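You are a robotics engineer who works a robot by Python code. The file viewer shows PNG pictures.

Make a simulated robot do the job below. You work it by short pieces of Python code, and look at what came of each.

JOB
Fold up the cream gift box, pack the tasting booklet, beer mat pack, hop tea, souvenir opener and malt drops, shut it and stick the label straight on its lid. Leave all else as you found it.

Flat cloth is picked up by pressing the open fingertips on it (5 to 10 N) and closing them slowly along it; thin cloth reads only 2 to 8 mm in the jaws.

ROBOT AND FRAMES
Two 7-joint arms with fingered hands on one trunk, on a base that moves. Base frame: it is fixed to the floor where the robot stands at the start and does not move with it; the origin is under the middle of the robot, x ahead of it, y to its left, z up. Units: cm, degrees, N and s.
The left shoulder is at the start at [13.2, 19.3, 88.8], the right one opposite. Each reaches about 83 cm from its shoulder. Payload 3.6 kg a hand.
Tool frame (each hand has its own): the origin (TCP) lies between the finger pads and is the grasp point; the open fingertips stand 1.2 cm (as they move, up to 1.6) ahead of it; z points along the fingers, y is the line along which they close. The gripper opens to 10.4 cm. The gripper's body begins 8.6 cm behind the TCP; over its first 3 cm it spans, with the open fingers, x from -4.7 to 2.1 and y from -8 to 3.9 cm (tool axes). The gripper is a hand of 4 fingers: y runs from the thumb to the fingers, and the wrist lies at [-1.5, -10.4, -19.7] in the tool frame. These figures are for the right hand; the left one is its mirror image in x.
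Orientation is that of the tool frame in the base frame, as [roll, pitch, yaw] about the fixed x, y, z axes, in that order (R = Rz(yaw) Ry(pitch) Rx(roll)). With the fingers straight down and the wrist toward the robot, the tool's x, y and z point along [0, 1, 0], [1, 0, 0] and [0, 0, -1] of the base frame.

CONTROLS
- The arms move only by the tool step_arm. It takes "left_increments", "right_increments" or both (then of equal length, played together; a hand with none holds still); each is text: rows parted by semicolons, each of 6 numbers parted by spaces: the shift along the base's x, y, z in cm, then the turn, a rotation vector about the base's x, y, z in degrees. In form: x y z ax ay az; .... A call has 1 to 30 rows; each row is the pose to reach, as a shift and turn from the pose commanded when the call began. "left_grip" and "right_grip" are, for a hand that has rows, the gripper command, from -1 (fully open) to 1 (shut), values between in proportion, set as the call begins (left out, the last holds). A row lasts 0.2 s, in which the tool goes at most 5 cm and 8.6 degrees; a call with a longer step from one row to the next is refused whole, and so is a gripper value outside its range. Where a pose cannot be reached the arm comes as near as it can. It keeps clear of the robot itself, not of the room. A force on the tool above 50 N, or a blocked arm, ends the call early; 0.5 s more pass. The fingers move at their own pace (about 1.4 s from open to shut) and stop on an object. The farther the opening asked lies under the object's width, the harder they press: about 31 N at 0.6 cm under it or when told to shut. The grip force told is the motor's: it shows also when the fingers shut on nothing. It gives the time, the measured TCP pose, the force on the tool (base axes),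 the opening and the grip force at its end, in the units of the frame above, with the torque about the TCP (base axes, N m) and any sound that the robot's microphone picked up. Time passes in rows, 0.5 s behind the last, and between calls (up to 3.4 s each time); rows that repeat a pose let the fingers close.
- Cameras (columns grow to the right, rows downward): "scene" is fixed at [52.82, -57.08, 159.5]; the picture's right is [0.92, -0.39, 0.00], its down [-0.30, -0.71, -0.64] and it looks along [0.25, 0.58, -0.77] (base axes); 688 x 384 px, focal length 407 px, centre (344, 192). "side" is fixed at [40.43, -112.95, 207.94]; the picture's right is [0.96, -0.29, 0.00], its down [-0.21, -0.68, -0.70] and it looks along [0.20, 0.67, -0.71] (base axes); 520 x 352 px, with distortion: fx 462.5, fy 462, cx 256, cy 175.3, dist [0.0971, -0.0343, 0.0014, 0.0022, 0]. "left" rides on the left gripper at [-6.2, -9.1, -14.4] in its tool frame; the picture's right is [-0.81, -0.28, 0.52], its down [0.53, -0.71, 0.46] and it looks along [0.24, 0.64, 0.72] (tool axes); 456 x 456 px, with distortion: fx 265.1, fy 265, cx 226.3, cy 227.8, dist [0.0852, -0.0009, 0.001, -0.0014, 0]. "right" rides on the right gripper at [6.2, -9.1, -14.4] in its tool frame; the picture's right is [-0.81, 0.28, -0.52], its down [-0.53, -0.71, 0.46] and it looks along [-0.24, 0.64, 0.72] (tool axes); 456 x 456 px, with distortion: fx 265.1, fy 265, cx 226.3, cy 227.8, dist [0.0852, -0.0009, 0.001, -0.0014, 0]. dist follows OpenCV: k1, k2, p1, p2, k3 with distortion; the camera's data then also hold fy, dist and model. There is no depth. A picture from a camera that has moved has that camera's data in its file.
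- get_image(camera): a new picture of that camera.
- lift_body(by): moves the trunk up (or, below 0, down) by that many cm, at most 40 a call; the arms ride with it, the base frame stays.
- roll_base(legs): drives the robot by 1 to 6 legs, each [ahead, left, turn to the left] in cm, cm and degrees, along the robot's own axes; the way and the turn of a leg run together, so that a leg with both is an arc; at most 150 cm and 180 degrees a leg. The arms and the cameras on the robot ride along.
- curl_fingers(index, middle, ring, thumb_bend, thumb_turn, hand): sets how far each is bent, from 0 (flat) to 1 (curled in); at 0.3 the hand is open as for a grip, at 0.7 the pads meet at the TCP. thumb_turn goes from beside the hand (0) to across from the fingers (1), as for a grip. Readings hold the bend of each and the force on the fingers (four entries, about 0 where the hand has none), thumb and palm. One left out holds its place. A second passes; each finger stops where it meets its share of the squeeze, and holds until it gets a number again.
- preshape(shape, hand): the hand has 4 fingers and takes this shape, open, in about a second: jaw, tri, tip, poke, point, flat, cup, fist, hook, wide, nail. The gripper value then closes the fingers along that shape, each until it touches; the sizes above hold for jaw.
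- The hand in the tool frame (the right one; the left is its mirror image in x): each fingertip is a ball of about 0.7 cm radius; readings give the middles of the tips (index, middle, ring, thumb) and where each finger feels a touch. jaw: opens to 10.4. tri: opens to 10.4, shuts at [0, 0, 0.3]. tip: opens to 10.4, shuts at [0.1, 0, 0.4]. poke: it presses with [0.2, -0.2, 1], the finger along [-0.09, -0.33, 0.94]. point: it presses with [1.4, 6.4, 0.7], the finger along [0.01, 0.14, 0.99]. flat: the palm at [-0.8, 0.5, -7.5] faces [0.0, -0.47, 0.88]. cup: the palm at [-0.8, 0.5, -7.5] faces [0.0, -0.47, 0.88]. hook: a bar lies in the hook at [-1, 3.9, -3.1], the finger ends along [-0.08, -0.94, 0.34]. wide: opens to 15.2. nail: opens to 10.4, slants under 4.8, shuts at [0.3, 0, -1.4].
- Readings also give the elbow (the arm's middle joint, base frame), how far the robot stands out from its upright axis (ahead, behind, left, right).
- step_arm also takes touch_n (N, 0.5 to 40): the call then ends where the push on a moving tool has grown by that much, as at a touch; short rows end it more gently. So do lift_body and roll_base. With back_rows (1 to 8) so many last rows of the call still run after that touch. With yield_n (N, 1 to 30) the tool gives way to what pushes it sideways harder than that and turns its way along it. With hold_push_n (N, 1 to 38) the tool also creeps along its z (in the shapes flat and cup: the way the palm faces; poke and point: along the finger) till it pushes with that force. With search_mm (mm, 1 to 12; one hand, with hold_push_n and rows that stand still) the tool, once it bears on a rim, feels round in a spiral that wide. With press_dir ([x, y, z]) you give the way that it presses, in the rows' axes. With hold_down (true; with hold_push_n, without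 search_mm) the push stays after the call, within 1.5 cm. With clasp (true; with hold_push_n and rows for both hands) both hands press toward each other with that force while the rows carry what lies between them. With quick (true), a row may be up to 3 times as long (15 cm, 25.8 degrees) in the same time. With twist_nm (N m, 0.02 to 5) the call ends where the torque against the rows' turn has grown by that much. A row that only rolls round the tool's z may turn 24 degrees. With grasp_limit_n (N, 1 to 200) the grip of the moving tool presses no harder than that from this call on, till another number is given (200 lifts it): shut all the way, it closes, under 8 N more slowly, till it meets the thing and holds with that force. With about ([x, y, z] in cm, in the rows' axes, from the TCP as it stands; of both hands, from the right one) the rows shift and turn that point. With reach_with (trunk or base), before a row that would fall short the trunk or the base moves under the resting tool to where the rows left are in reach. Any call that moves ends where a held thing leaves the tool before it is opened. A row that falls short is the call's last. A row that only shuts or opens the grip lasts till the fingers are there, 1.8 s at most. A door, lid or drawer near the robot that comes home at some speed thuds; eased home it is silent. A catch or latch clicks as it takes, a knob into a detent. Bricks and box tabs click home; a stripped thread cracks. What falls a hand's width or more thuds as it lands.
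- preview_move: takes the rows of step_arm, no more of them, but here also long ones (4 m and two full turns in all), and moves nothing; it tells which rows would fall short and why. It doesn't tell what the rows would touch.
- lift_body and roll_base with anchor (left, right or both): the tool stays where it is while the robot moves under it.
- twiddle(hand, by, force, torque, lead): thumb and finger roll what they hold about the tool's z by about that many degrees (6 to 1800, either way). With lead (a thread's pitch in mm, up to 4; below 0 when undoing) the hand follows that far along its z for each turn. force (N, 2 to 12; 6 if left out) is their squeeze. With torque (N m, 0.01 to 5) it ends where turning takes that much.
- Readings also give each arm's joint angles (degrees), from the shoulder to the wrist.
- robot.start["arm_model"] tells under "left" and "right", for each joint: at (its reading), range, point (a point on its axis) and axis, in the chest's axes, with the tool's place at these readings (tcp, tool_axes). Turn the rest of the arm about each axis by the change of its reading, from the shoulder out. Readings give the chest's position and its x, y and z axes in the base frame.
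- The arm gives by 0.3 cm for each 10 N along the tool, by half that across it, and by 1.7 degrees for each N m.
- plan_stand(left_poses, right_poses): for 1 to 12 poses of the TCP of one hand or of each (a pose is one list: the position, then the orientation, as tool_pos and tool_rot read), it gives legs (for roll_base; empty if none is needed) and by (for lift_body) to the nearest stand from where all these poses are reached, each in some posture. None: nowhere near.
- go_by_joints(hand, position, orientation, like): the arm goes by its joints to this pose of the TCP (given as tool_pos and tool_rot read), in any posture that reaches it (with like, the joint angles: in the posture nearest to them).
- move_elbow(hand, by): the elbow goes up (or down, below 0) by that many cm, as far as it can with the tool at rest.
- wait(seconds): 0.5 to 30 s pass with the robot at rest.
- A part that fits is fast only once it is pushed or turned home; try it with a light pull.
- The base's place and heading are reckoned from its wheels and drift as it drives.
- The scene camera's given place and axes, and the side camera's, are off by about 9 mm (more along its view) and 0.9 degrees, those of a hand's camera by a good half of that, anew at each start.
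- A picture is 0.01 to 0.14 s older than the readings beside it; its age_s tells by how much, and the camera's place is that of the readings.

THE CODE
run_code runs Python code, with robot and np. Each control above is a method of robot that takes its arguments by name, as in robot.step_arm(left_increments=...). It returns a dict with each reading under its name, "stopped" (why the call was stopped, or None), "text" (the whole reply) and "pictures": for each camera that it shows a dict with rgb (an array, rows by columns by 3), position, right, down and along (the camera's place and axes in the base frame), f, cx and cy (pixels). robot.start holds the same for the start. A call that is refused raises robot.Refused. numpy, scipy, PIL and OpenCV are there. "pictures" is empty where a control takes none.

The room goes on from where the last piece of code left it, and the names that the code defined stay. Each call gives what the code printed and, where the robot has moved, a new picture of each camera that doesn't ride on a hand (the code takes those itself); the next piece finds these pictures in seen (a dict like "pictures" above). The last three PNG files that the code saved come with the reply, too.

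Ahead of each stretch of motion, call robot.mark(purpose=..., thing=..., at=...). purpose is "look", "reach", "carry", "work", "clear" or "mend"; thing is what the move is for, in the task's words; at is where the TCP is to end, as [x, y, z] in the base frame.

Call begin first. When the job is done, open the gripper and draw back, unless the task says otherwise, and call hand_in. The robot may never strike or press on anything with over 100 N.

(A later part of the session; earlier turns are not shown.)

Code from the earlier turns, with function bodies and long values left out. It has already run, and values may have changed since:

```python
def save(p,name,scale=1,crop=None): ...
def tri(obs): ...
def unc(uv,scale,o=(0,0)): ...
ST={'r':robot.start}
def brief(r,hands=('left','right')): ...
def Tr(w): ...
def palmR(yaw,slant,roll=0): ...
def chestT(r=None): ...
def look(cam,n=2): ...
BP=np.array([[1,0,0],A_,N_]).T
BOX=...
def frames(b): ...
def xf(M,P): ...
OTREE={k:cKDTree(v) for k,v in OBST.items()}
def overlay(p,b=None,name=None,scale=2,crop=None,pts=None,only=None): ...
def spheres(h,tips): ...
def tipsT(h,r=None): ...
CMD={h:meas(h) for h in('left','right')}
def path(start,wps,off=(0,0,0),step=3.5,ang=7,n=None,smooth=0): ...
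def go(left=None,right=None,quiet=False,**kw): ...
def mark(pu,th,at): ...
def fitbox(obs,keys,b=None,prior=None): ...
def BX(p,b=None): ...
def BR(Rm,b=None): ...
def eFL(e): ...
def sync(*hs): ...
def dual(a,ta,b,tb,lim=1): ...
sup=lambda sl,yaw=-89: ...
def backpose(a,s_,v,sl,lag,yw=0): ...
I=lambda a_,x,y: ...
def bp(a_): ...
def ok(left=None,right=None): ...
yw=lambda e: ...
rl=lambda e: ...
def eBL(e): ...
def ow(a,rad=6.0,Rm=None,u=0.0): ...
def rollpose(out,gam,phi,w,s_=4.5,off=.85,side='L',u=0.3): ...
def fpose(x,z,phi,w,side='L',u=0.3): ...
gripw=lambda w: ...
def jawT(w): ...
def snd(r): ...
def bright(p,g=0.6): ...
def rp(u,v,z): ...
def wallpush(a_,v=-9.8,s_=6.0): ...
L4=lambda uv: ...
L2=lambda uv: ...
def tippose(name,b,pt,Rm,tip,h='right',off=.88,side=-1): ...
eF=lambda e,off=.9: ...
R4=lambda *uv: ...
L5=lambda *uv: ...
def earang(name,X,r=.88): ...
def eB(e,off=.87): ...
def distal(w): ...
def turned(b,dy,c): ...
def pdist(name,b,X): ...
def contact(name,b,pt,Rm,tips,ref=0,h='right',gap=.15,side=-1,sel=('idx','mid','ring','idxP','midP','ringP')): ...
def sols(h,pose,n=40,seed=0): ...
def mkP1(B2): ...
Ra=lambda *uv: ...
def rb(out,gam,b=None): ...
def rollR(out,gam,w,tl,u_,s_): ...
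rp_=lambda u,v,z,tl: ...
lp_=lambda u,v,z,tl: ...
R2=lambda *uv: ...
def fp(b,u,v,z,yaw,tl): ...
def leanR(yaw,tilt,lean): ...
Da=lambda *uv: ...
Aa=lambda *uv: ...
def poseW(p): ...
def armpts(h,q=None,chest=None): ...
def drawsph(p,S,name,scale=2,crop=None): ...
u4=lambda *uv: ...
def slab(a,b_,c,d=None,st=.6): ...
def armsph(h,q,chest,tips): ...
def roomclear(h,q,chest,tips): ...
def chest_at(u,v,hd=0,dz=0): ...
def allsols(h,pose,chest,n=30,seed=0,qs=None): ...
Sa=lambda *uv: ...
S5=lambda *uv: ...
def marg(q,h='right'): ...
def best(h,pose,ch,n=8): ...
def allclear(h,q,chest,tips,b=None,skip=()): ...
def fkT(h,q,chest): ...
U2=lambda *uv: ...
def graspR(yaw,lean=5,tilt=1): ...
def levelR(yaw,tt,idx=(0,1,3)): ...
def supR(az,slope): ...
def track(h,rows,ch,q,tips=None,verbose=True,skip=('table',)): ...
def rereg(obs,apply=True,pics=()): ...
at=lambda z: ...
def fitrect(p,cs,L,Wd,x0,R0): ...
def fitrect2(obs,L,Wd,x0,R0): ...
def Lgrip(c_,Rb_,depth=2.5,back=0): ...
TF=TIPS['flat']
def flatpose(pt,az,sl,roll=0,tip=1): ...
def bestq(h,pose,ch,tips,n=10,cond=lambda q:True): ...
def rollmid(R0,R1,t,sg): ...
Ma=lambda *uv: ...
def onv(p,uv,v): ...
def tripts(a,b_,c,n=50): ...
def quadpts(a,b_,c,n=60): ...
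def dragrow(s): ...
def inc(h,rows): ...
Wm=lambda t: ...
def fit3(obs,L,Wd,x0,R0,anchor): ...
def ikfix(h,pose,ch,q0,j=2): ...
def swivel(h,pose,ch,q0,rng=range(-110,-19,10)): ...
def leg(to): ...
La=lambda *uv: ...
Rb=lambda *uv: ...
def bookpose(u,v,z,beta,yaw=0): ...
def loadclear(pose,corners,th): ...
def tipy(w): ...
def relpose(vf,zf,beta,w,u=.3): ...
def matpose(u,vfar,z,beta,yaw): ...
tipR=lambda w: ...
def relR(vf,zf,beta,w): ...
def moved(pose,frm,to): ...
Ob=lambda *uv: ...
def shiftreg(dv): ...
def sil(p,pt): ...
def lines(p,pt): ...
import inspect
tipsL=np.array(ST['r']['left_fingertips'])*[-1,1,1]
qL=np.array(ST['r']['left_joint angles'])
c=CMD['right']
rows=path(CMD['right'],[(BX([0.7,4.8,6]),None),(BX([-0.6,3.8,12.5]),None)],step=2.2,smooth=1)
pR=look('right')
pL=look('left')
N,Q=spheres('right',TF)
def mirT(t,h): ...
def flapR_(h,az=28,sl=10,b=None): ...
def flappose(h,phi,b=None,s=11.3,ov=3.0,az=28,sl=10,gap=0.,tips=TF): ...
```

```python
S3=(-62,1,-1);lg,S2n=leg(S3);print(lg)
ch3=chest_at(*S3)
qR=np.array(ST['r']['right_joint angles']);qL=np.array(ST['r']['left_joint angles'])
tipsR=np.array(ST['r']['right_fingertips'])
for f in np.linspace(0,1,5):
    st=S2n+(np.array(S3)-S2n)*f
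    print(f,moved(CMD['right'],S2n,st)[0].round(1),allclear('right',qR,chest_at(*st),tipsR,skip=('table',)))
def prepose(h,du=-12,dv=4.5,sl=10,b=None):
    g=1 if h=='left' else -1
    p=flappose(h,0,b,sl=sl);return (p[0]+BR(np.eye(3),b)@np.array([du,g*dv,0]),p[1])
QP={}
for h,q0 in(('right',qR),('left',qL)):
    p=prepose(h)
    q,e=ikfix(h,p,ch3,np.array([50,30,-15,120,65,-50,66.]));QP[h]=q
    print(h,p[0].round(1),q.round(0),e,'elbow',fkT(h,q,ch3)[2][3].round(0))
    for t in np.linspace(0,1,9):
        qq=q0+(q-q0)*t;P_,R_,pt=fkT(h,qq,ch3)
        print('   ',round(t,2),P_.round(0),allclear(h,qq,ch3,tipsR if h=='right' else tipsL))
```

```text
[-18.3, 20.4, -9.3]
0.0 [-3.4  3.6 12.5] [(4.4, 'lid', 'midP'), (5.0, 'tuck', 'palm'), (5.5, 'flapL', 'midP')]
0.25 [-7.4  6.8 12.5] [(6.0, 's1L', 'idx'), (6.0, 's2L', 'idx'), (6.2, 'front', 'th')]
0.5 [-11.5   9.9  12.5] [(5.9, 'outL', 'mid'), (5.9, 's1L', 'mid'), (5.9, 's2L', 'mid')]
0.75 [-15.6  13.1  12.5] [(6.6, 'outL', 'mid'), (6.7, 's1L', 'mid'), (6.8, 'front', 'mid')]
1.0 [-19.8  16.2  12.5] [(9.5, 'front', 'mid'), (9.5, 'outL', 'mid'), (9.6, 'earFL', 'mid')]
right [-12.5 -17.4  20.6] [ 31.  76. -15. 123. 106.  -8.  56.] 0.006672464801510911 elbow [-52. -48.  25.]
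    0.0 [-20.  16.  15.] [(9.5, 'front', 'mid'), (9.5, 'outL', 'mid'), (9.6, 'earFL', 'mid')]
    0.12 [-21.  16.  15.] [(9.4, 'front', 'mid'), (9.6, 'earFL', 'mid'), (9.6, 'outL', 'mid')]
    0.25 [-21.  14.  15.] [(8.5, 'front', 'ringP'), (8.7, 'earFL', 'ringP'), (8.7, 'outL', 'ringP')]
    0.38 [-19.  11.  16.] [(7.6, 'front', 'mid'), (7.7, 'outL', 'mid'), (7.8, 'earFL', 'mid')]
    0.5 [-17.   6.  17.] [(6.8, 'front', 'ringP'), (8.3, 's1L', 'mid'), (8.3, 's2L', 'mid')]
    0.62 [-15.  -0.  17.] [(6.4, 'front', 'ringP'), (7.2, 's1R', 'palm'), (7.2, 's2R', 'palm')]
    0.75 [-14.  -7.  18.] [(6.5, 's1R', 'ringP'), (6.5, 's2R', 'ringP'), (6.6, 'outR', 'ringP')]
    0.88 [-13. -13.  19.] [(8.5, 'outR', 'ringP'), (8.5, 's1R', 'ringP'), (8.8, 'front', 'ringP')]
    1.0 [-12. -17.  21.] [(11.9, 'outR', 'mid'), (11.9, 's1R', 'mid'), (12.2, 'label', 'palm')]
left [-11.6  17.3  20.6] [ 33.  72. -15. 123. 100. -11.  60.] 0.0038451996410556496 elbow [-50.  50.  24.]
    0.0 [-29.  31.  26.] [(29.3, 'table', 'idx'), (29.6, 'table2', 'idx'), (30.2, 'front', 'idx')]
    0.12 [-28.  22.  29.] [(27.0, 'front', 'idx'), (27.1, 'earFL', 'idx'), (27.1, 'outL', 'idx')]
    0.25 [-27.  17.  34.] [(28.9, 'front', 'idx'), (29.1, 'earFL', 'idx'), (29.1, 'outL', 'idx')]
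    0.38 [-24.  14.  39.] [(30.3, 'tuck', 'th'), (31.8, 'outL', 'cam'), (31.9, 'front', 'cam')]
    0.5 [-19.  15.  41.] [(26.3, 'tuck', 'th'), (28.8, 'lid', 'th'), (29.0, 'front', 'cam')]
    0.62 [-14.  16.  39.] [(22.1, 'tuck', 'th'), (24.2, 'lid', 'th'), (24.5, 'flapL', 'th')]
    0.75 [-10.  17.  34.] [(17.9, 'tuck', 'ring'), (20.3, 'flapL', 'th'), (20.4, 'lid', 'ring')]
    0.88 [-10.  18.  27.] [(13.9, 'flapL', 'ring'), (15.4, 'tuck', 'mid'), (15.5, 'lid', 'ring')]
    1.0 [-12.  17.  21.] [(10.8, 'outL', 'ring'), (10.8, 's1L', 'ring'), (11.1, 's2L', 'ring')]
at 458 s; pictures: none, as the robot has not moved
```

```python
def flapseq(h,sl=10,b0=None):
    b0=b0 or BOX
    out=[flappose(h,0,b0,sl=sl,gap=2.5),flappose(h,0,b0,sl=sl)]
    for phi,lid in((20,1),(45,3),(70,4),(93,4),(93,20),(93,38),(93,55)):out.append(flappose(h,phi,dict(b0,lid=lid),sl=sl))
    return out
for h,q0 in(('right',qR),('left',qL)):
    p=prepose(h)
    q,e=ikfix(h,p,ch3,np.array([45,27,0,125,60,-60,70.]),1);QP[h]=q
    print(h,p[0].round(1),q.round(0),e,'elbow',fkT(h,q,ch3)[2][3].round(0))
    for t in np.linspace(0,1,9):
        qq=q0+(q-q0)*t;P_,R_,pt=fkT(h,qq,ch3)
        print('   ',round(t,2),P_.round(0),allclear(h,qq,ch3,tipsR if h=='right' else tipsL))
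    track(h,path(p,flapseq(h),step=6,ang=20),ch3,q,TF)
```

```text
right [-12.5 -17.4  20.6] [ 32.  27.  17. 123.  77. -60.  58.] 3.5215179423489002e-06 elbow [-51. -33.   7.]
    0.0 [-20.  16.  15.] [(9.5, 'front', 'mid'), (9.5, 'outL', 'mid'), (9.6, 'earFL', 'mid')]
    0.12 [-22.  18.  17.] [(13.3, 'front', 'mid'), (13.4, 'outL', 'mid'), (13.5, 'earFL', 'mid')]
    0.25 [-22.  18.  21.] [(15.2, 'front', 'ringP'), (15.2, 'outL', 'ringP'), (15.3, 's1L', 'ringP')]
    0.38 [-20.  16.  23.] [(15.3, 'front', 'fore'), (15.5, 'earFR', 'fore'), (15.5, 'outR', 'fore')]
    0.5 [-18.  12.  25.] [(14.2, 'front', 'fore'), (14.4, 'earFR', 'fore'), (14.4, 'outR', 'fore')]
    0.62 [-15.   6.  25.] [(14.3, 'tuck', 'midP'), (14.4, 'lid', 'midP'), (14.8, 'front', 'ringP')]
    0.75 [-13.  -1.  24.] [(12.4, 'lid', 'midP'), (12.4, 'tuck', 'midP'), (13.1, 's1R', 'palm')]
    0.88 [-12.  -9.  22.] [(10.9, 'outR', 'ringP'), (10.9, 's1R', 'ringP'), (10.9, 's2R', 'ringP')]
    1.0 [-12. -17.  21.] [(11.9, 'outR', 'mid'), (11.9, 's1R', 'mid'), (12.2, 'label', 'palm')]
   0 [ -7.3 -16.6  20.6] [ 41.  27.  10. 114.  75. -58.  57.]  [(4.1, 'flapR', 'mid'), (9.8, 'lid', 'mid')]
   1 [ -2.1 -15.8  20.6] [ 51.  25.   4. 103.  73. -57.  55.]  [(1.6, 'flapR', 'ring'), (8.3, 'lid', 'idx')]
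   2 [ -0.2 -13.4  20.6] [ 54.  22.   0. 100.  70. -55.  56.]  [(-0.0, 'flapR', 'ring'), (6.3, 'lid', 'idx')]
   3 [ -5.  -11.6  20.7] [ 46.  23.   1. 113.  66. -56.  63.]  [(0.9, 'flapR', 'mid'), (4.3, 'lid', 'mid')]
   4 [-8.2 -7.6 20.6] [ 42.  20.  -1. 122.  57. -56.  69.]  [(4.2, 'flapR', 'mid'), (4.2, 'lid', 'mid')]
   5 [-12.3  -7.3  17.7] [ 31.  20.  -0. 128.  57. -52.  67.]  [(5.2, 'outR', 'ring'), (5.2, 's1R', 'ring')]
   6 [-15.1  -7.2  13.4] [ 22.  20.  -0. 128.  61. -45.  58.]  [(0.8, 'outR', 'ring'), (0.8, 's1R', 'ring')]
left [-11.6  17.3  20.6] [ 33.  27.  15. 123.  77. -60.  58.] 3.3490974109809264e-06 elbow [-50.  35.   7.]
    0.0 [-29.  31.  26.] [(29.3, 'table', 'idx'), (29.6, 'table2', 'idx'), (30.2, 'front', 'idx')]
    0.12 [-25.  20.  32.] [(25.9, 'front', 'idx'), (26.0, 'outL', 'idx'), (26.1, 'earFL', 'idx')]
    0.25 [-23.  12.  40.] [(30.0, 'front', 'idxP'), (30.1, 'outL', 'idxP'), (30.2, 'earFL', 'idxP')]
    0.38 [-20.  10.  47.] [(29.7, 'tuck', 'cam'), (30.1, 'flapL', 'cam'), (31.3, 'lid', 'cam')]
    0.5 [-14.  12.  50.] [(27.1, 'tuck', 'th'), (28.7, 'front', 'cam'), (28.7, 'outL', 'cam')]
    0.62 [-8. 16. 47.] [(21.0, 'tuck', 'th'), (25.5, 'lid', 'th'), (26.1, 'flapL', 'th')]
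    0.75 [-5. 18. 38.] [(15.7, 'tuck', 'th'), (18.4, 'lid', 'th'), (18.7, 'flapL', 'th')]
    0.88 [-6. 18. 29.] [(12.0, 'flapL', 'ring'), (13.1, 'tuck', 'mid'), (13.9, 'lid', 'mid')]
    1.0 [-12.  17.  21.] [(10.8, 'outL', 'ring'), (10.8, 's1L', 'ring'), (11.2, 'earFL', 'ring')]
   0 [-6.5 16.3 20.6] [ 42.  26.   8. 113.  75. -58.  57.]  [(4.1, 'flapL', 'mid'), (9.8, 'lid', 'mid')]
   1 [-1.4 15.2 20.6] [ 52.  24.   3. 102.  73. -57.  54.]  [(1.6, 'flapL', 'ring'), (8.3, 'lid', 'idx')]
   2 [ 0.4 12.7 20.6] [ 55.  22.  -1. 100.  70. -55.  55.]  [(-0.0, 'flapL', 'ring'), (6.3, 'lid', 'idx')]
   3 [-4.5 11.2 20.7] [ 47.  22.   0. 112.  66. -56.  62.]  [(0.9, 'flapL', 'mid'), (4.3, 'lid', 'mid')]
   4 [-7.8  7.4 20.6] [ 43.  19.  -2. 121.  57. -56.  69.]  [(4.2, 'flapL', 'mid'), (4.2, 'lid', 'mid')]
   5 [-11.9   7.2  17.7] [ 32.  20.  -1. 128.  57. -52.  66.]  [(5.2, 'outL', 'ring'), (5.2, 's1L', 'ring')]
   6 [-14.7   7.3  13.4] [ 23.  20.  -1. 128.  61. -46.  58.]  [(0.8, 'outL', 'ring'), (0.8, 's1L', 'ring')]
at 458 s; pictures: none, as the robot has not moved
```

```python
h='left';p=prepose(h)
q,e=ikfix(h,p,ch3,np.array([33,27,15,123,-103,60,-122.]),1);QP[h]=q;print(q.round(0),e)
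for t in np.linspace(0,1,9):
    qq=qL+(q-qL)*t;P_,R_,pt=fkT(h,qq,ch3)
    print('   ',round(t,2),P_.round(0),allclear(h,qq,ch3,tipsL))
track(h,path(p,flapseq(h),step=6,ang=20),ch3,q,TF)
mark('reach','side flaps of the cream gift box lid',prepose('right')[0])
r=robot.roll_base(legs=[lg]);brief(r);sync()
print(leg(S3))
pR=look('right'); pL=look('left')
overlay(pR,BOX,'a.png',2);overlay(pL,BOX,'b.png',2)
```

```text
[  33.   27.   15.  123. -103.   60. -122.] 4.498575900659565e-09
    0.0 [-29.  31.  26.] [(29.3, 'table', 'idx'), (29.6, 'table2', 'idx'), (30.2, 'front', 'idx')]
    0.12 [-25.  27.  26.] [(25.5, 'front', 'idx'), (25.6, 'outL', 'idx'), (25.7, 'earFL', 'idx')]
    0.25 [-22.  22.  26.] [(20.9, 'front', 'idx'), (20.9, 'outL', 'idx'), (21.1, 'earFL', 'idx')]
    0.38 [-20.  17.  26.] [(17.6, 'front', 'idx'), (17.6, 'outL', 'idx'), (17.8, 's1L', 'idx')]
    0.5 [-19.  13.  26.] [(15.7, 'front', 'ring'), (15.7, 'outL', 'ring'), (15.9, 'earFL', 'ring')]
    0.62 [-17.  11.  26.] [(14.6, 'front', 'ring'), (14.6, 'outL', 'ring'), (14.7, 's1L', 'ring')]
    0.75 [-15.  11.  26.] [(14.0, 'outL', 'ring'), (14.0, 's1L', 'ring'), (14.0, 's2L', 'ring')]
    0.88 [-13.  13.  24.] [(12.6, 'outL', 'ring'), (12.7, 's1L', 'ring'), (12.7, 's2L', 'ring')]
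    1.0 [-12.  17.  21.] [(10.8, 'outL', 'ring'), (10.8, 's1L', 'ring'), (11.2, 'earFL', 'ring')]
   0 [-6.5 16.3 20.6] [  42.   26.    8.  113. -105.   58. -123.]  [(4.1, 'flapL', 'mid'), (9.8, 'lid', 'mid')]
   1 [-1.4 15.2 20.6] [  52.   24.    3.  102. -107.   57. -126.]  [(1.6, 'flapL', 'ring'), (8.3, 'lid', 'idx')]
   2 [ 0.4 12.7 20.6] [  55.   22.   -1.  100. -110.   55. -125.]  [(-0.0, 'flapL', 'ring'), (6.3, 'lid', 'idx')]
   3 [-4.5 11.2 20.7] [  47.   22.    0.  112. -114.   56. -118.]  [(0.9, 'flapL', 'mid'), (4.3, 'lid', 'mid')]
   4 [-7.8  7.4 20.6] [  43.   19.   -2.  121. -123.   56. -111.]  [(4.2, 'flapL', 'mid'), (4.2, 'lid', 'mid')]
   5 [-11.9   7.2  17.7] [  32.   20.   -1.  128. -123.   52. -114.]  [(5.2, 'outL', 'ring'), (5.2, 's1L', 'ring')]
   6 [-14.7   7.3  13.4] [  23.   20.   -1.  128. -119.   46. -122.]  [(0.8, 'outL', 'ring'), (0.8, 's1L', 'ring')]
t=460.4 stopped=None
 L T=[-28.69  31.    24.04] F=[-0.06 -0.19 -0.1 ] w=4.44 g=0.0 q=[120. 102. -64. 128. -61.  96. -43.] ff=[0.1, 0.0, 0.1, 0.0, 0.1, 0.1]
 R T=[-20.08  16.48  12.69] F=[-0.1   0.03 -0.2 ] w=6.47 g=0.1 q=[117.   6. -86. 112.  53. -82.  70.] ff=[0.0, 0.0, 0.0, 0.1, 0.0, 0.1]
 stops so far: 1
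([0.4, -0.5, 0.1], array([-62.36,   1.53,  -1.13]))
at 460 s; pictures: scene, side, a.png, b.png
```

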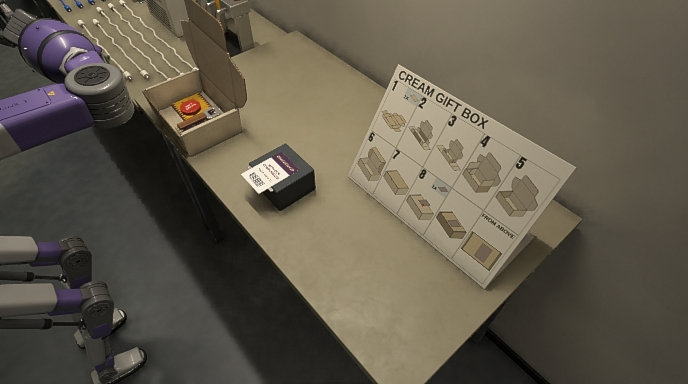

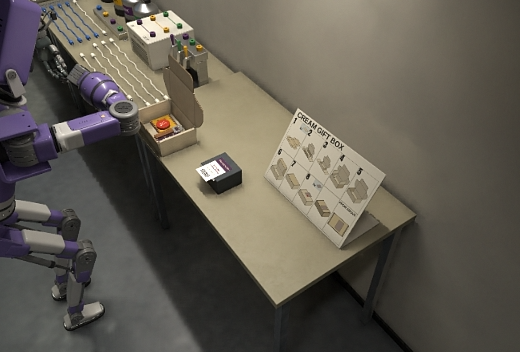

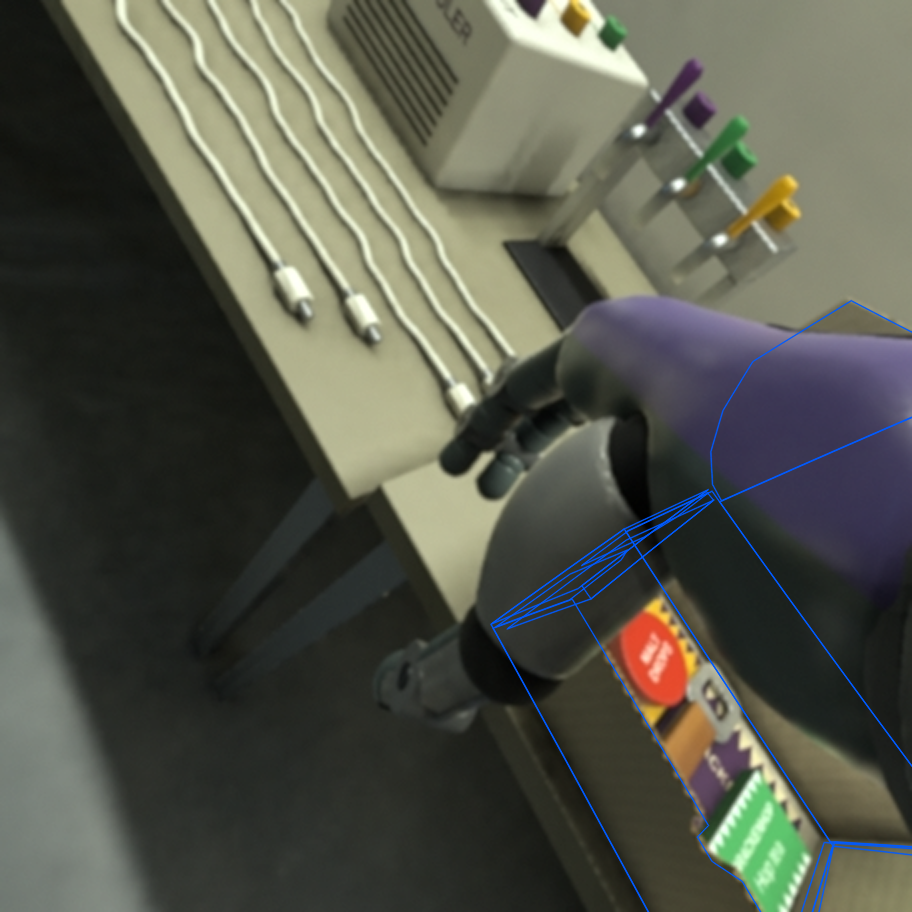

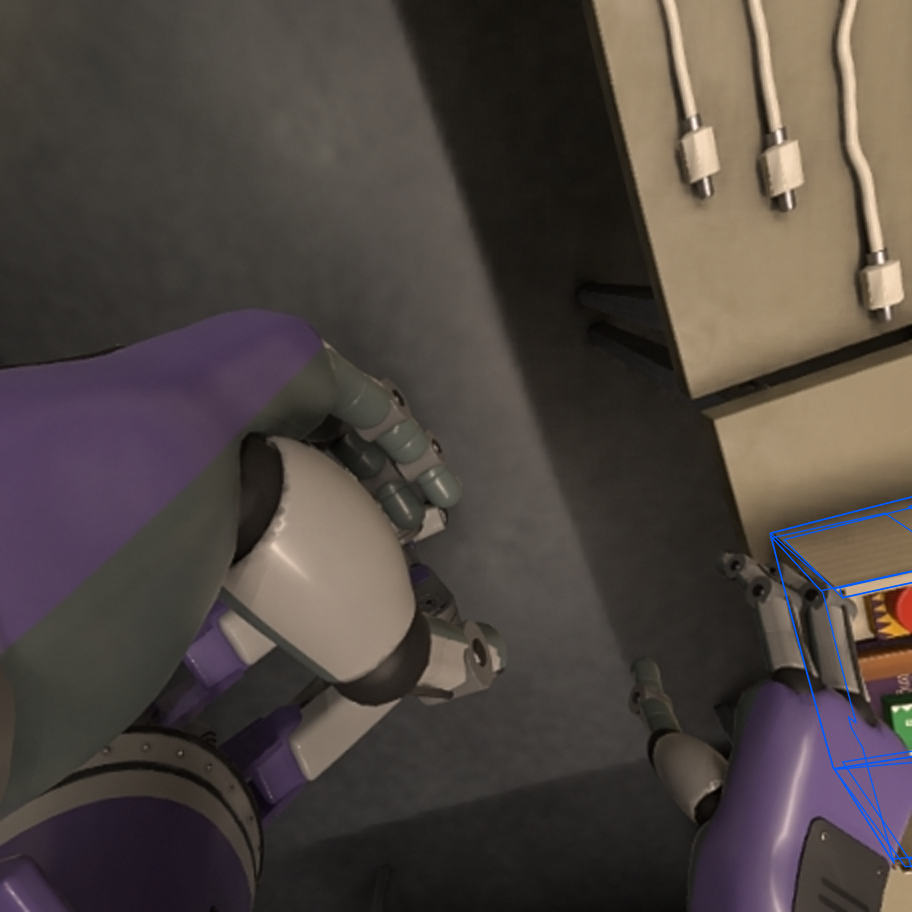

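```python
for h in('right','left'):
    p=prepose(h);pw=poseW(p)
    mark('reach','side flaps of the cream gift box lid',p[0])
    r=robot.go_by_joints(hand=h,position=pw[:3],orientation=pw[3:],like=[round(float(x),1) for x in QP[h]]);brief(r);sync(h)
    if r['stopped']:break
else:
    for h in('right','left'):
        r=robot.preshape(shape='flat',hand=h);ST['r']=r
    brief(r)
    print(r['right_fingertips'],r['left_fingertips'])
pR=look('right'); pL=look('left')
overlay(pR,BOX,'a.png',2);overlay(pL,BOX,'b.png',2)
```

```text
t=463.4 stopped=None
 L T=[-28.68  31.    24.03] F=[-1.09 -0.51  1.  ] w=4.44 g=0.1 q=[120. 102. -64. 128. -61.  96. -43.] ff=[0.0, 0.1, 0.0, 0.0, 0.2, 0.0]
 R T=[-12.43 -17.38  20.58] F=[ 0.88 -0.89  0.1 ] w=6.47 g=0.1 q=[ 36.  76. -16. 123. 107. -10.  56.] ff=[0.1, 0.0, 0.0, 0.1, 0.1, 0.0]
 stops so far: 1
t=466.4 stopped=None
 L T=[-11.69  17.27  20.42] F=[-0.77 -0.5  -0.7 ] w=4.44 g=0.1 q=[  42.   79.  -25.  124.  -85.    6. -110.] ff=[0.0, 0.0, 0.0, 0.0, 0.1, 0.0]
 R T=[-12.42 -17.23  20.32] F=[-0.13  0.25 -0.6 ] w=6.47 g=0.1 q=[ 36.  77. -18. 123. 110.  -9.  54.] ff=[0.0, 0.1, 0.0, 0.1, 0.0, 0.0]
 stops so far: 1
t=468.2 stopped=None
 L T=[-11.63  17.25  20.53] F=[0.18 1.3  0.2 ] w=9.57 g=0.0 q=[  42.   79.  -25.  124.  -83.    6. -111.] ff=[0.0, 0.1, 0.0, 0.0, 0.0, 0.0]
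 R T=[-12.56 -17.37  20.57] F=[-0.24 -0.45  0.  ] w=9.61 g=0.1 q=[ 37.  77. -18. 123. 110.  -9.  55.] ff=[0.0, 0.0, 0.0, 0.0, 0.1, 0.0]
 stops so far: 1
[[1.11, 9.61, -2.5], [-1.14, 10.63, -1.97], [-3.14, 9.72, -2.38], [3.97, 5.74, -4.74]] [[-1.09, 9.47, -2.34], [1.04, 10.44, -1.78], [3.17, 9.39, -2.1], [-4.47, 5.37, -4.58]]
at 468 s; pictures: scene, side, a.png, b.png
```

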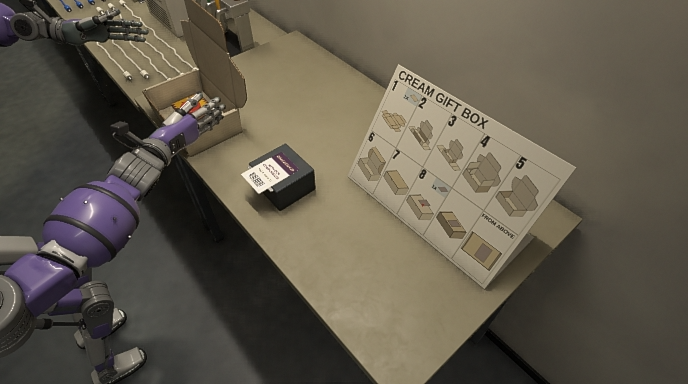

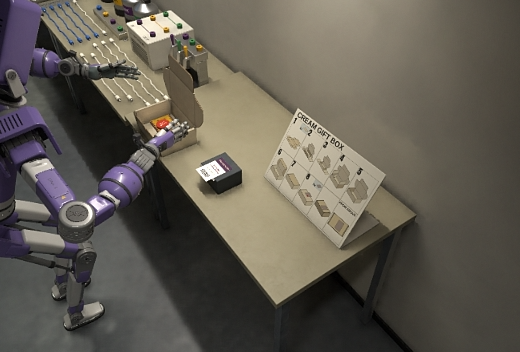

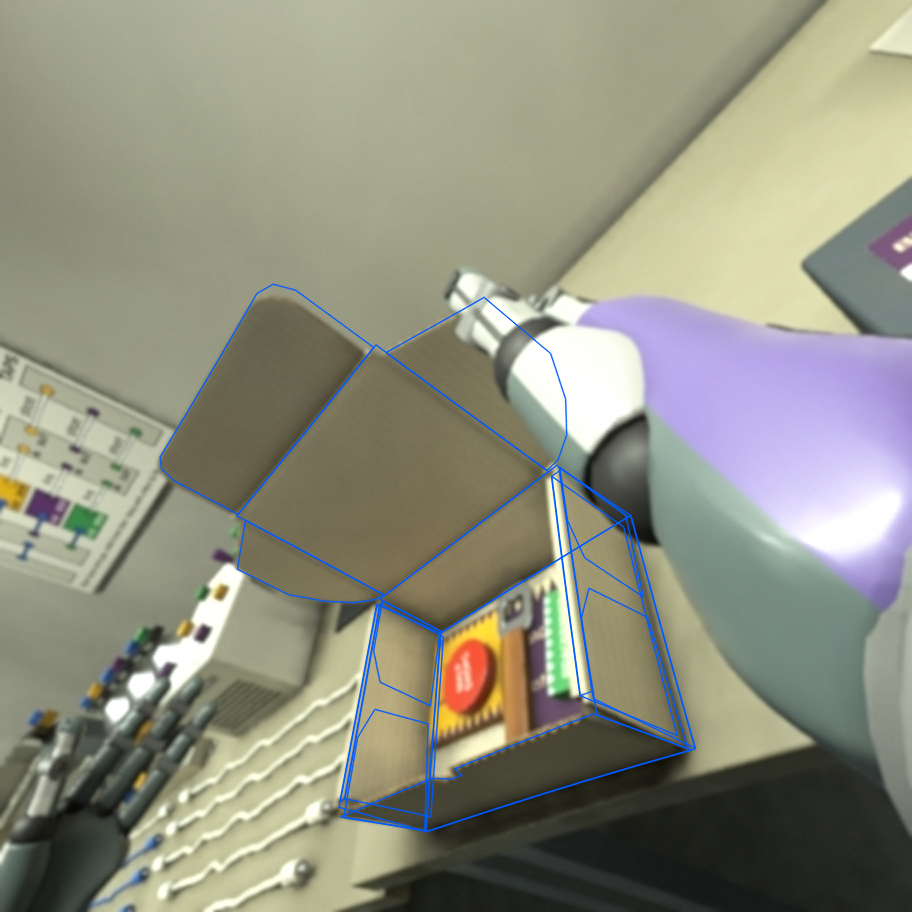

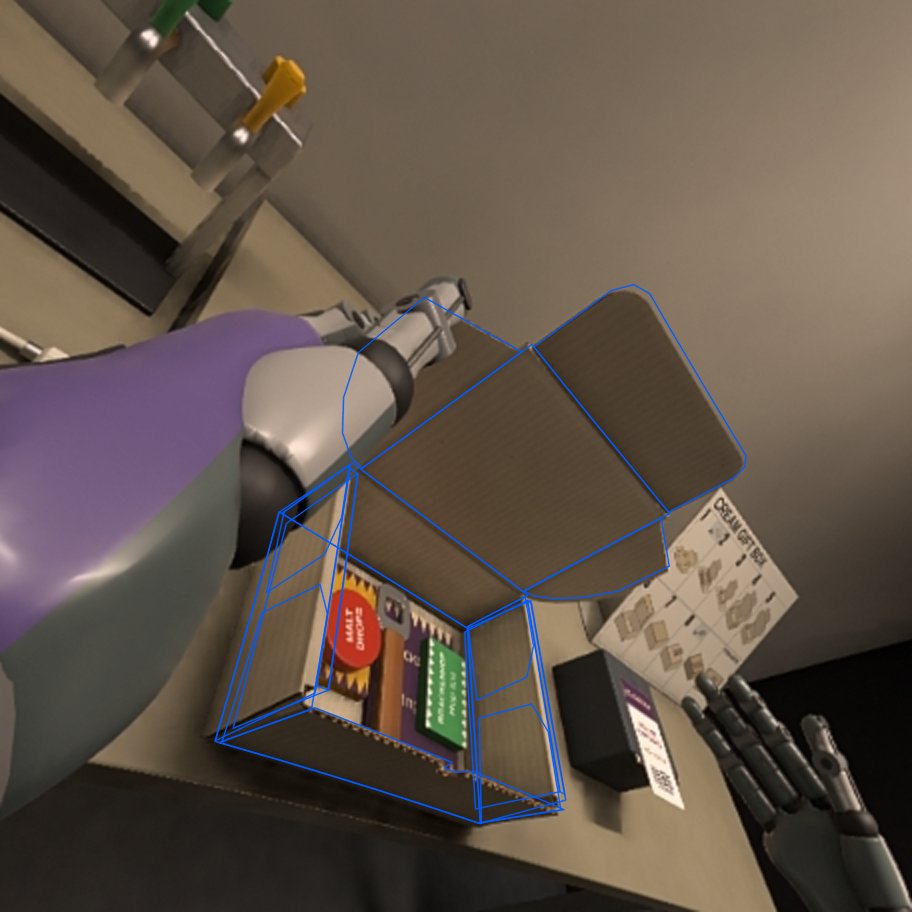

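```python
PRf=look('right',4);PLf=look('left',4)
save(PRf,'a.png',4,(70,130,360,425))
save(PLf,'b.png',4,(100,130,390,425))
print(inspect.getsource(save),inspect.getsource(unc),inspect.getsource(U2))
```

```text
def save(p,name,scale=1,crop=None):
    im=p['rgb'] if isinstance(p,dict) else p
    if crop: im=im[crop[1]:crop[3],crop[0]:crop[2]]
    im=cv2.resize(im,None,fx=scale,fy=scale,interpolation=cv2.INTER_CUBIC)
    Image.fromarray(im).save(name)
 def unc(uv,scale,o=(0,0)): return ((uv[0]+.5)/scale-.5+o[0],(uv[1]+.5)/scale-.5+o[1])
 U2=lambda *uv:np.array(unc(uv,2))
at 468 s; pictures: a.png, b.png
```

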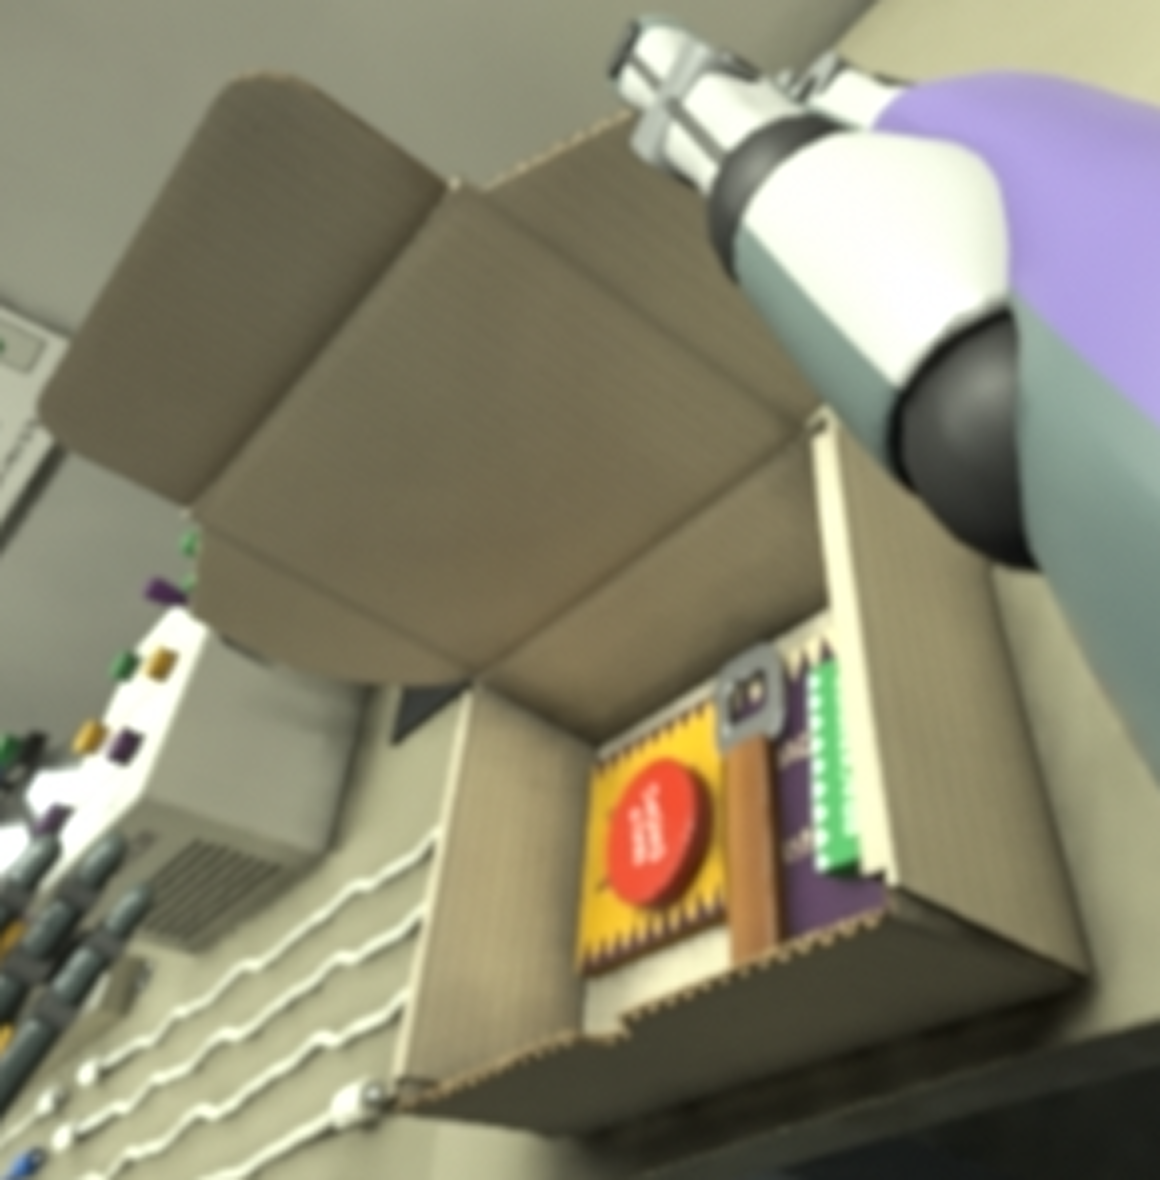

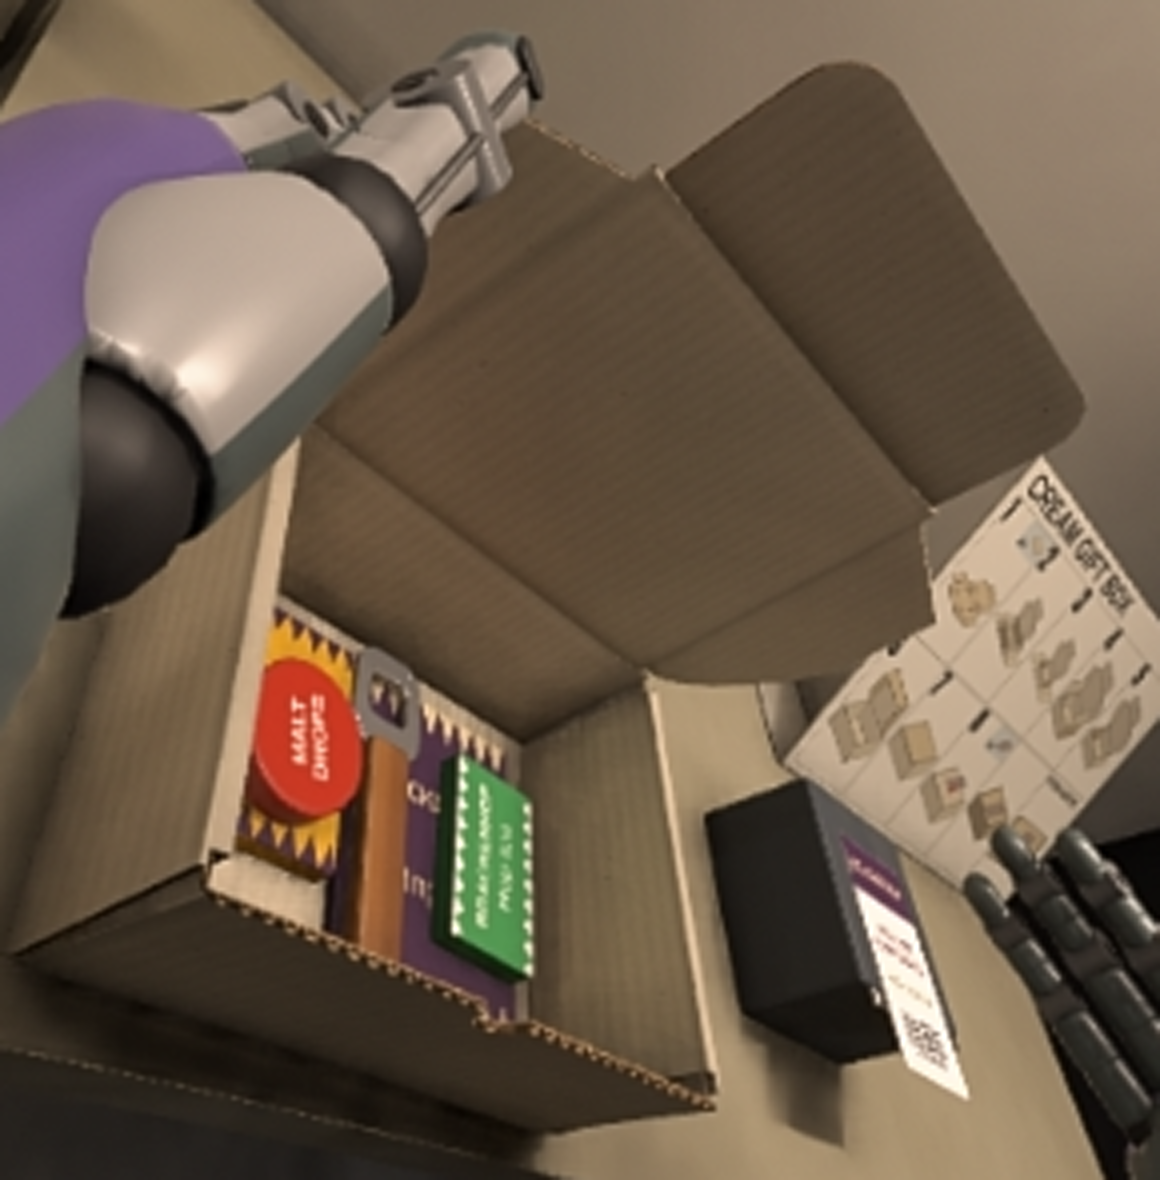

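```python
A=lambda *uv:np.array(unc(uv,4,(70,130)));B=lambda *uv:np.array(unc(uv,4,(100,130)))
F=frames(BOX)
for nm,a,b_,k,pt in(('lidTR',A(455,183),B(931,514),'lid',(31.2,-10.95)),('lidTL',A(186,514),B(657,168),'lid',(31.2,10.95)),('hingeR',A(815,424),B(640,668),'lid',(15.8,-10.95)),('frontTL',A(395,1107),B(207,892),'front',(-15.75,11.8)),('frontTR',A(890,912),B(714,1106),'front',(-15.75,-11.8)),('notchL',A(580,1035),B(484,1000),'front',(-15.75,1.1)),('notchR',A(625,1018),B(525,1026),'front',(-15.75,-1.1))):
    X,res=tri([(PRf,a),(PLf,b_)]);print(nm,X.round(2),res.round(2),xf(F[k],[*pt,0])[0].round(2))
obsR=[(PRf,'lid',(31.2,-10.95),A(455,183)),(PRf,'lid',(31.2,10.95),A(186,514)),(PRf,'lid',(15.8,-10.95),A(815,424)),(PRf,'lid',(15.8,10.95),A(478,678)),(PRf,'front',(-15.75,11.8),A(395,1107)),(PRf,'front',(-15.75,-11.8),A(890,912)),(PRf,'base',(-8.13,-12.05),A(1088,978)),(PRf,'flapL',(28.05,17.9),A(192,612)),(PRf,'tuck',((38.5,-8.9),(38.5,8.9)),A(130,245))]
obsL=[(PLf,'lid',(31.2,-10.95),B(931,514)),(PLf,'lid',(31.2,10.95),B(657,168)),(PLf,'lid',(15.8,-10.95),B(640,668)),(PLf,'front',(-15.75,11.8),B(207,892)),(PLf,'front',(-15.75,-11.8),B(714,1106)),(PLf,'base',(-8.13,12.05),B(15,955)),(PLf,'flapR',(28.05,-17.9),B(935,622)),(PLf,'tuck',((38.5,-8.9),(38.5,8.9)),B(990,232))]
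ks=['u','v','yaw','z','front','back','lid','tuck']
bR=fitbox(obsR,ks);bL=fitbox(obsL,ks);bB=fitbox(obsR+obsL,ks+['flapL','flapR'])
```

```text
lidTR [  6.11 -10.92  22.95] [0.29 0.29] [  6.58 -11.43  23.01]
lidTL [ 6.98 10.71 23.05] [0.15 0.15] [ 7.11 10.46 23.01]
hingeR [  5.3  -11.31   7.5 ] [0.18 0.18] [  5.39 -11.4    7.66]
frontTL [-11.18  12.31   7.52] [0.18 0.18] [-11.32  11.76   7.6 ]
frontTR [-11.97 -11.25   7.42] [0.2 0.2] [-11.89 -11.84   7.6 ]
notchL [-11.43   1.58   7.32] [0.08 0.08] [-11.58   1.06   7.6 ]
notchR [-11.58  -0.57   7.21] [0.17 0.17] [-11.64  -1.14   7.6 ]
{'u': -2.7, 'v': 0.1, 'yaw': -2.1, 'z': 0.1, 'front': 85.1, 'back': 88.9, 'lid': -2.7, 'tuck': -7.6} res [ 1.5 -1.   0.2  0.2 -1.5  1.4  1.5 -1.8 -0.4 -0.2 -0.6  0.2  0.6 -0.2 -0.7  1.8  0. ]
{'u': -2.9, 'v': 0.1, 'yaw': -2.1, 'z': -0.2, 'front': 84.9, 'back': 88.0, 'lid': -2.1, 'tuck': 5.6} res [ 1.  -0.2 -0.7  0.5 -0.   0.1  0.4 -0.   0.6  0.1 -0.7 -0.3 -0.  -0.5 -0.3]
{'u': -2.8, 'v': 0.2, 'yaw': -1.6, 'z': -0.0, 'front': 85.0, 'back': 88.9, 'lid': -2.7, 'tuck': -4.7, 'flapL': -6.3, 'flapR': 2.6} res [ 1.8  0.6  0.2  2.1 -1.5  2.6  1.5 -0.1  0.1  2.2  0.6  1.   1.5  0.3  1.   0.4 -0.5  1.7 -1.3 -0.  -0.8  0.2 -1.1  1.4 -0.9  1.3 -2.2 -0.2 -0.8  1.2 -0.4
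  0.6]
at 468 s; pictures: none, as the robot has not moved
```

```python
shiftreg(np.array([0.12,0.43,0]));BOX.update(back=88.5,lid=-2.5,front=85.7,yaw=-1.7)
for h in('right','left'):
    r=robot.move_elbow(hand=h,by=-14);brief(r,(h,))
sync()
print(Tr(r['right_elbow']) if 'right_elbow' in r else [k for k in r if 'elbow' in k])
```

```text
t=469.5 stopped=None
 R T=[-12.67 -17.78  20.59] F=[ 0.06  0.19 -0.1 ] w=9.61 g=0.2 q=[ 31.  46.   8. 123.  84. -42.  64.] ff=[0.0, 0.1, 0.0, 0.0, 0.0, 0.1]
 stops so far: 1
t=471.1 stopped=None
 L T=[-11.78  16.87  20.69] F=[ 0.61  0.65 -0.3 ] w=0.0 g=0.1 q=[  31.   48.    6.  124.  -98.   39. -112.] ff=[0.1, 0.0, 0.0, 0.1, 0.0, 0.1]
 stops so far: 1
[-52.69 -40.89  10.9 ]
at 471 s; pictures: scene, side
```

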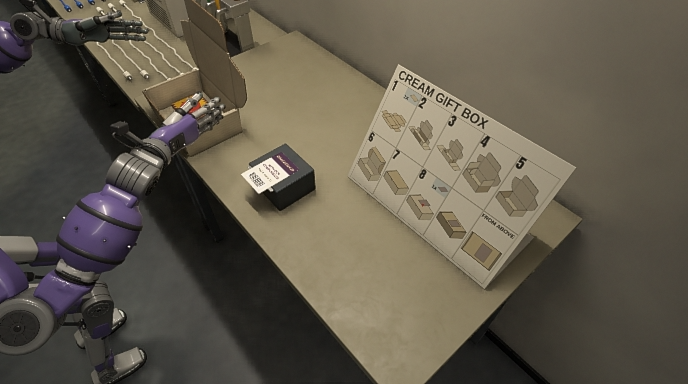

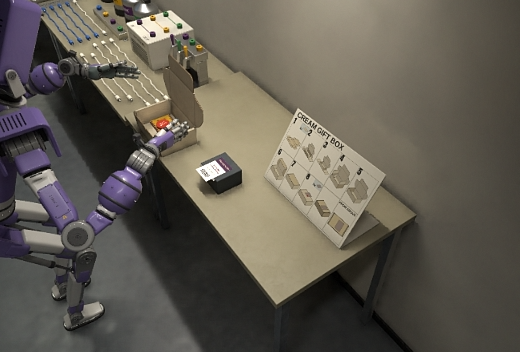

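```python
print(r['left_fingertips'],r['right_fingertips'])
TFL=np.array(r['left_fingertips'])*[-1,1,1];TFR=np.array(r['right_fingertips'])
TP={'left':TFL,'right':TFR}
rw={}
for h in('left','right'):
    p1=flappose(h,0,gap=2.6,tips=TP[h]);p2=flappose(h,0,gap=.7,tips=TP[h])
    rw[h]=path(CMD[h],[p1,p2],step=2.4,smooth=1,n=7)
    track(h,rw[h],chestT(),np.array(r[h+'_joint angles']),TP[h])
print(ok(**rw))
```

```text
[[-1.2, 9.67, -2.42], [1.06, 10.56, -2.05], [3.33, 9.8, -2.39], [-4.03, 5.74, -4.73]] [[1.11, 9.61, -2.5], [-1.14, 10.63, -1.97], [-3.14, 9.72, -2.38], [3.97, 5.74, -4.74]]
   0 [-9.6 16.5 20.7] [  37.   48.    1.  121.  -98.   39. -112.]  [(6.6, 'flapL', 'mid'), (11.3, 'lid', 'mid')]
   1 [-7.5 16.2 20.7] [  42.   47.   -3.  116.  -98.   40. -113.]  [(4.6, 'flapL', 'mid'), (10.0, 'lid', 'mid')]
   2 [-5.4 15.8 20.6] [  47.   45.   -6.  112.  -99.   41. -115.]  [(2.7, 'flapL', 'mid'), (9.0, 'lid', 'mid')]
   3 [-3.2 15.5 20.6] [  52.   43.   -9.  107.  -98.   41. -116.]  [(1.5, 'flapL', 'mid'), (8.4, 'lid', 'mid')]
   4 [-1.1 15.1 20.6] [  56.   41.  -12.  102.  -98.   42. -119.]  [(1.7, 'flapL', 'idx'), (8.2, 'lid', 'idx')]
   5 [ 0.3 14.4 20.6] [  59.   39.  -13.   99.  -99.   42. -120.]  [(1.7, 'flapL', 'ring'), (7.9, 'lid', 'idx')]
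   6 [ 0.3 13.1 20.6] [  60.   38.  -15.  100. -102.   42. -117.]  [(0.5, 'flapL', 'ring'), (6.6, 'lid', 'idx')]
   0 [-10.6 -17.4  20.6] [ 36.  45.   4. 120.  83. -42.  64.]  [(6.7, 'flapR', 'mid'), (11.4, 'disp', 'ringP')]
   1 [ -8.4 -17.   20.6] [ 42.  44.  -0. 116.  82. -42.  64.]  [(4.7, 'flapR', 'mid'), (10.4, 'lid', 'mid')]
   2 [ -6.3 -16.6  20.7] [ 47.  43.  -4. 112.  81. -43.  64.]  [(2.9, 'flapR', 'mid'), (9.3, 'lid', 'mid')]
   3 [ -4.2 -16.3  20.7] [ 51.  41.  -7. 107.  81. -43.  63.]  [(1.7, 'flapR', 'mid'), (8.7, 'lid', 'mid')]
   4 [ -2.  -15.9  20.7] [ 56.  39.  -9. 103.  80. -44.  61.]  [(1.8, 'flapR', 'ring'), (8.4, 'lid', 'idx')]
   5 [ -0.6 -15.2  20.7] [ 59.  37. -11. 100.  79. -44.  61.]  [(1.7, 'flapR', 'ring'), (8.0, 'lid', 'idx')]
   6 [ -0.6 -13.8  20.7] [ 59.  36. -13. 101.  76. -43.  64.]  [(0.4, 'flapR', 'ring'), (6.7, 'lid', 'idx')]
True
at 471 s; pictures: scene, side
```

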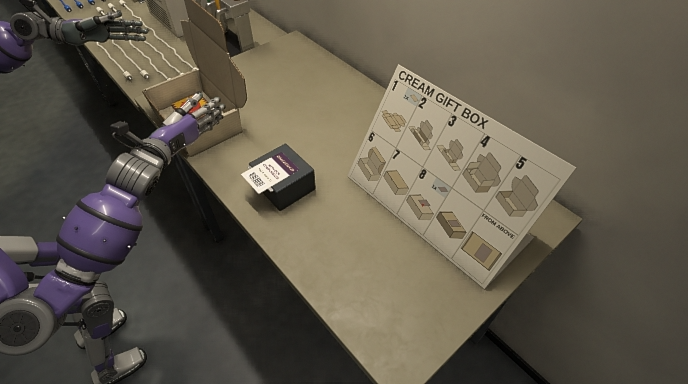

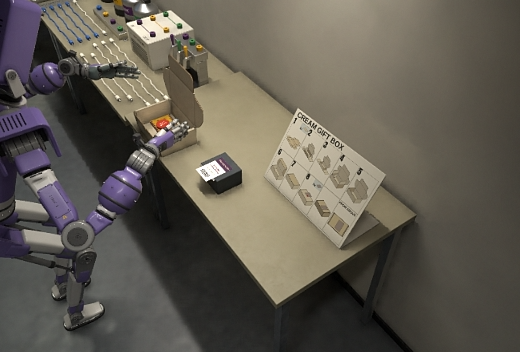

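```python
r=go(**rw)
def views(b=None,sc=3,crop=(40,60,420,440),pts=None):
    global pR,pL
    pR=look('right',3); pL=look('left',3)
    overlay(pR,b or BOX,'a.png',2,None,pts);overlay(pL,b or BOX,'b.png',2,None,pts)
views(pts=np.vstack([tipsT('left'),tipsT('right')]))
pS=look('scene',3);save(pS,'c.png',4,(90,0,330,200))
```

```text
left err [ 0.04  0.09 -0.03] 0.2
   right err [0.16 0.14 0.02] 0.3
t=472.8 stopped=None
 L T=[ 0.36 13.19 20.59] F=[ 0.11  0.38 -0.2 ] w=0.0 g=0.0 q=[  60.   38.  -15.  100. -102.   41. -117.] ff=[0.1, 0.0, 0.0, 0.0, 0.0, 0.0]
 R T=[ -0.4  -13.68  20.74] F=[-0.14 -0.48 -0.5 ] w=9.61 g=0.1 q=[ 60.  36. -13. 100.  76. -44.  64.] ff=[0.0, 0.1, 0.0, 0.0, 0.0, 0.0]
 left joints allow a turn about the tool's z of: [30.0, -130.0]
 right joints allow a turn about the tool's z of: [130.0, -110.0]
 stops so far: 1
at 473 s; pictures: scene, side, a.png, b.png, c.png
```

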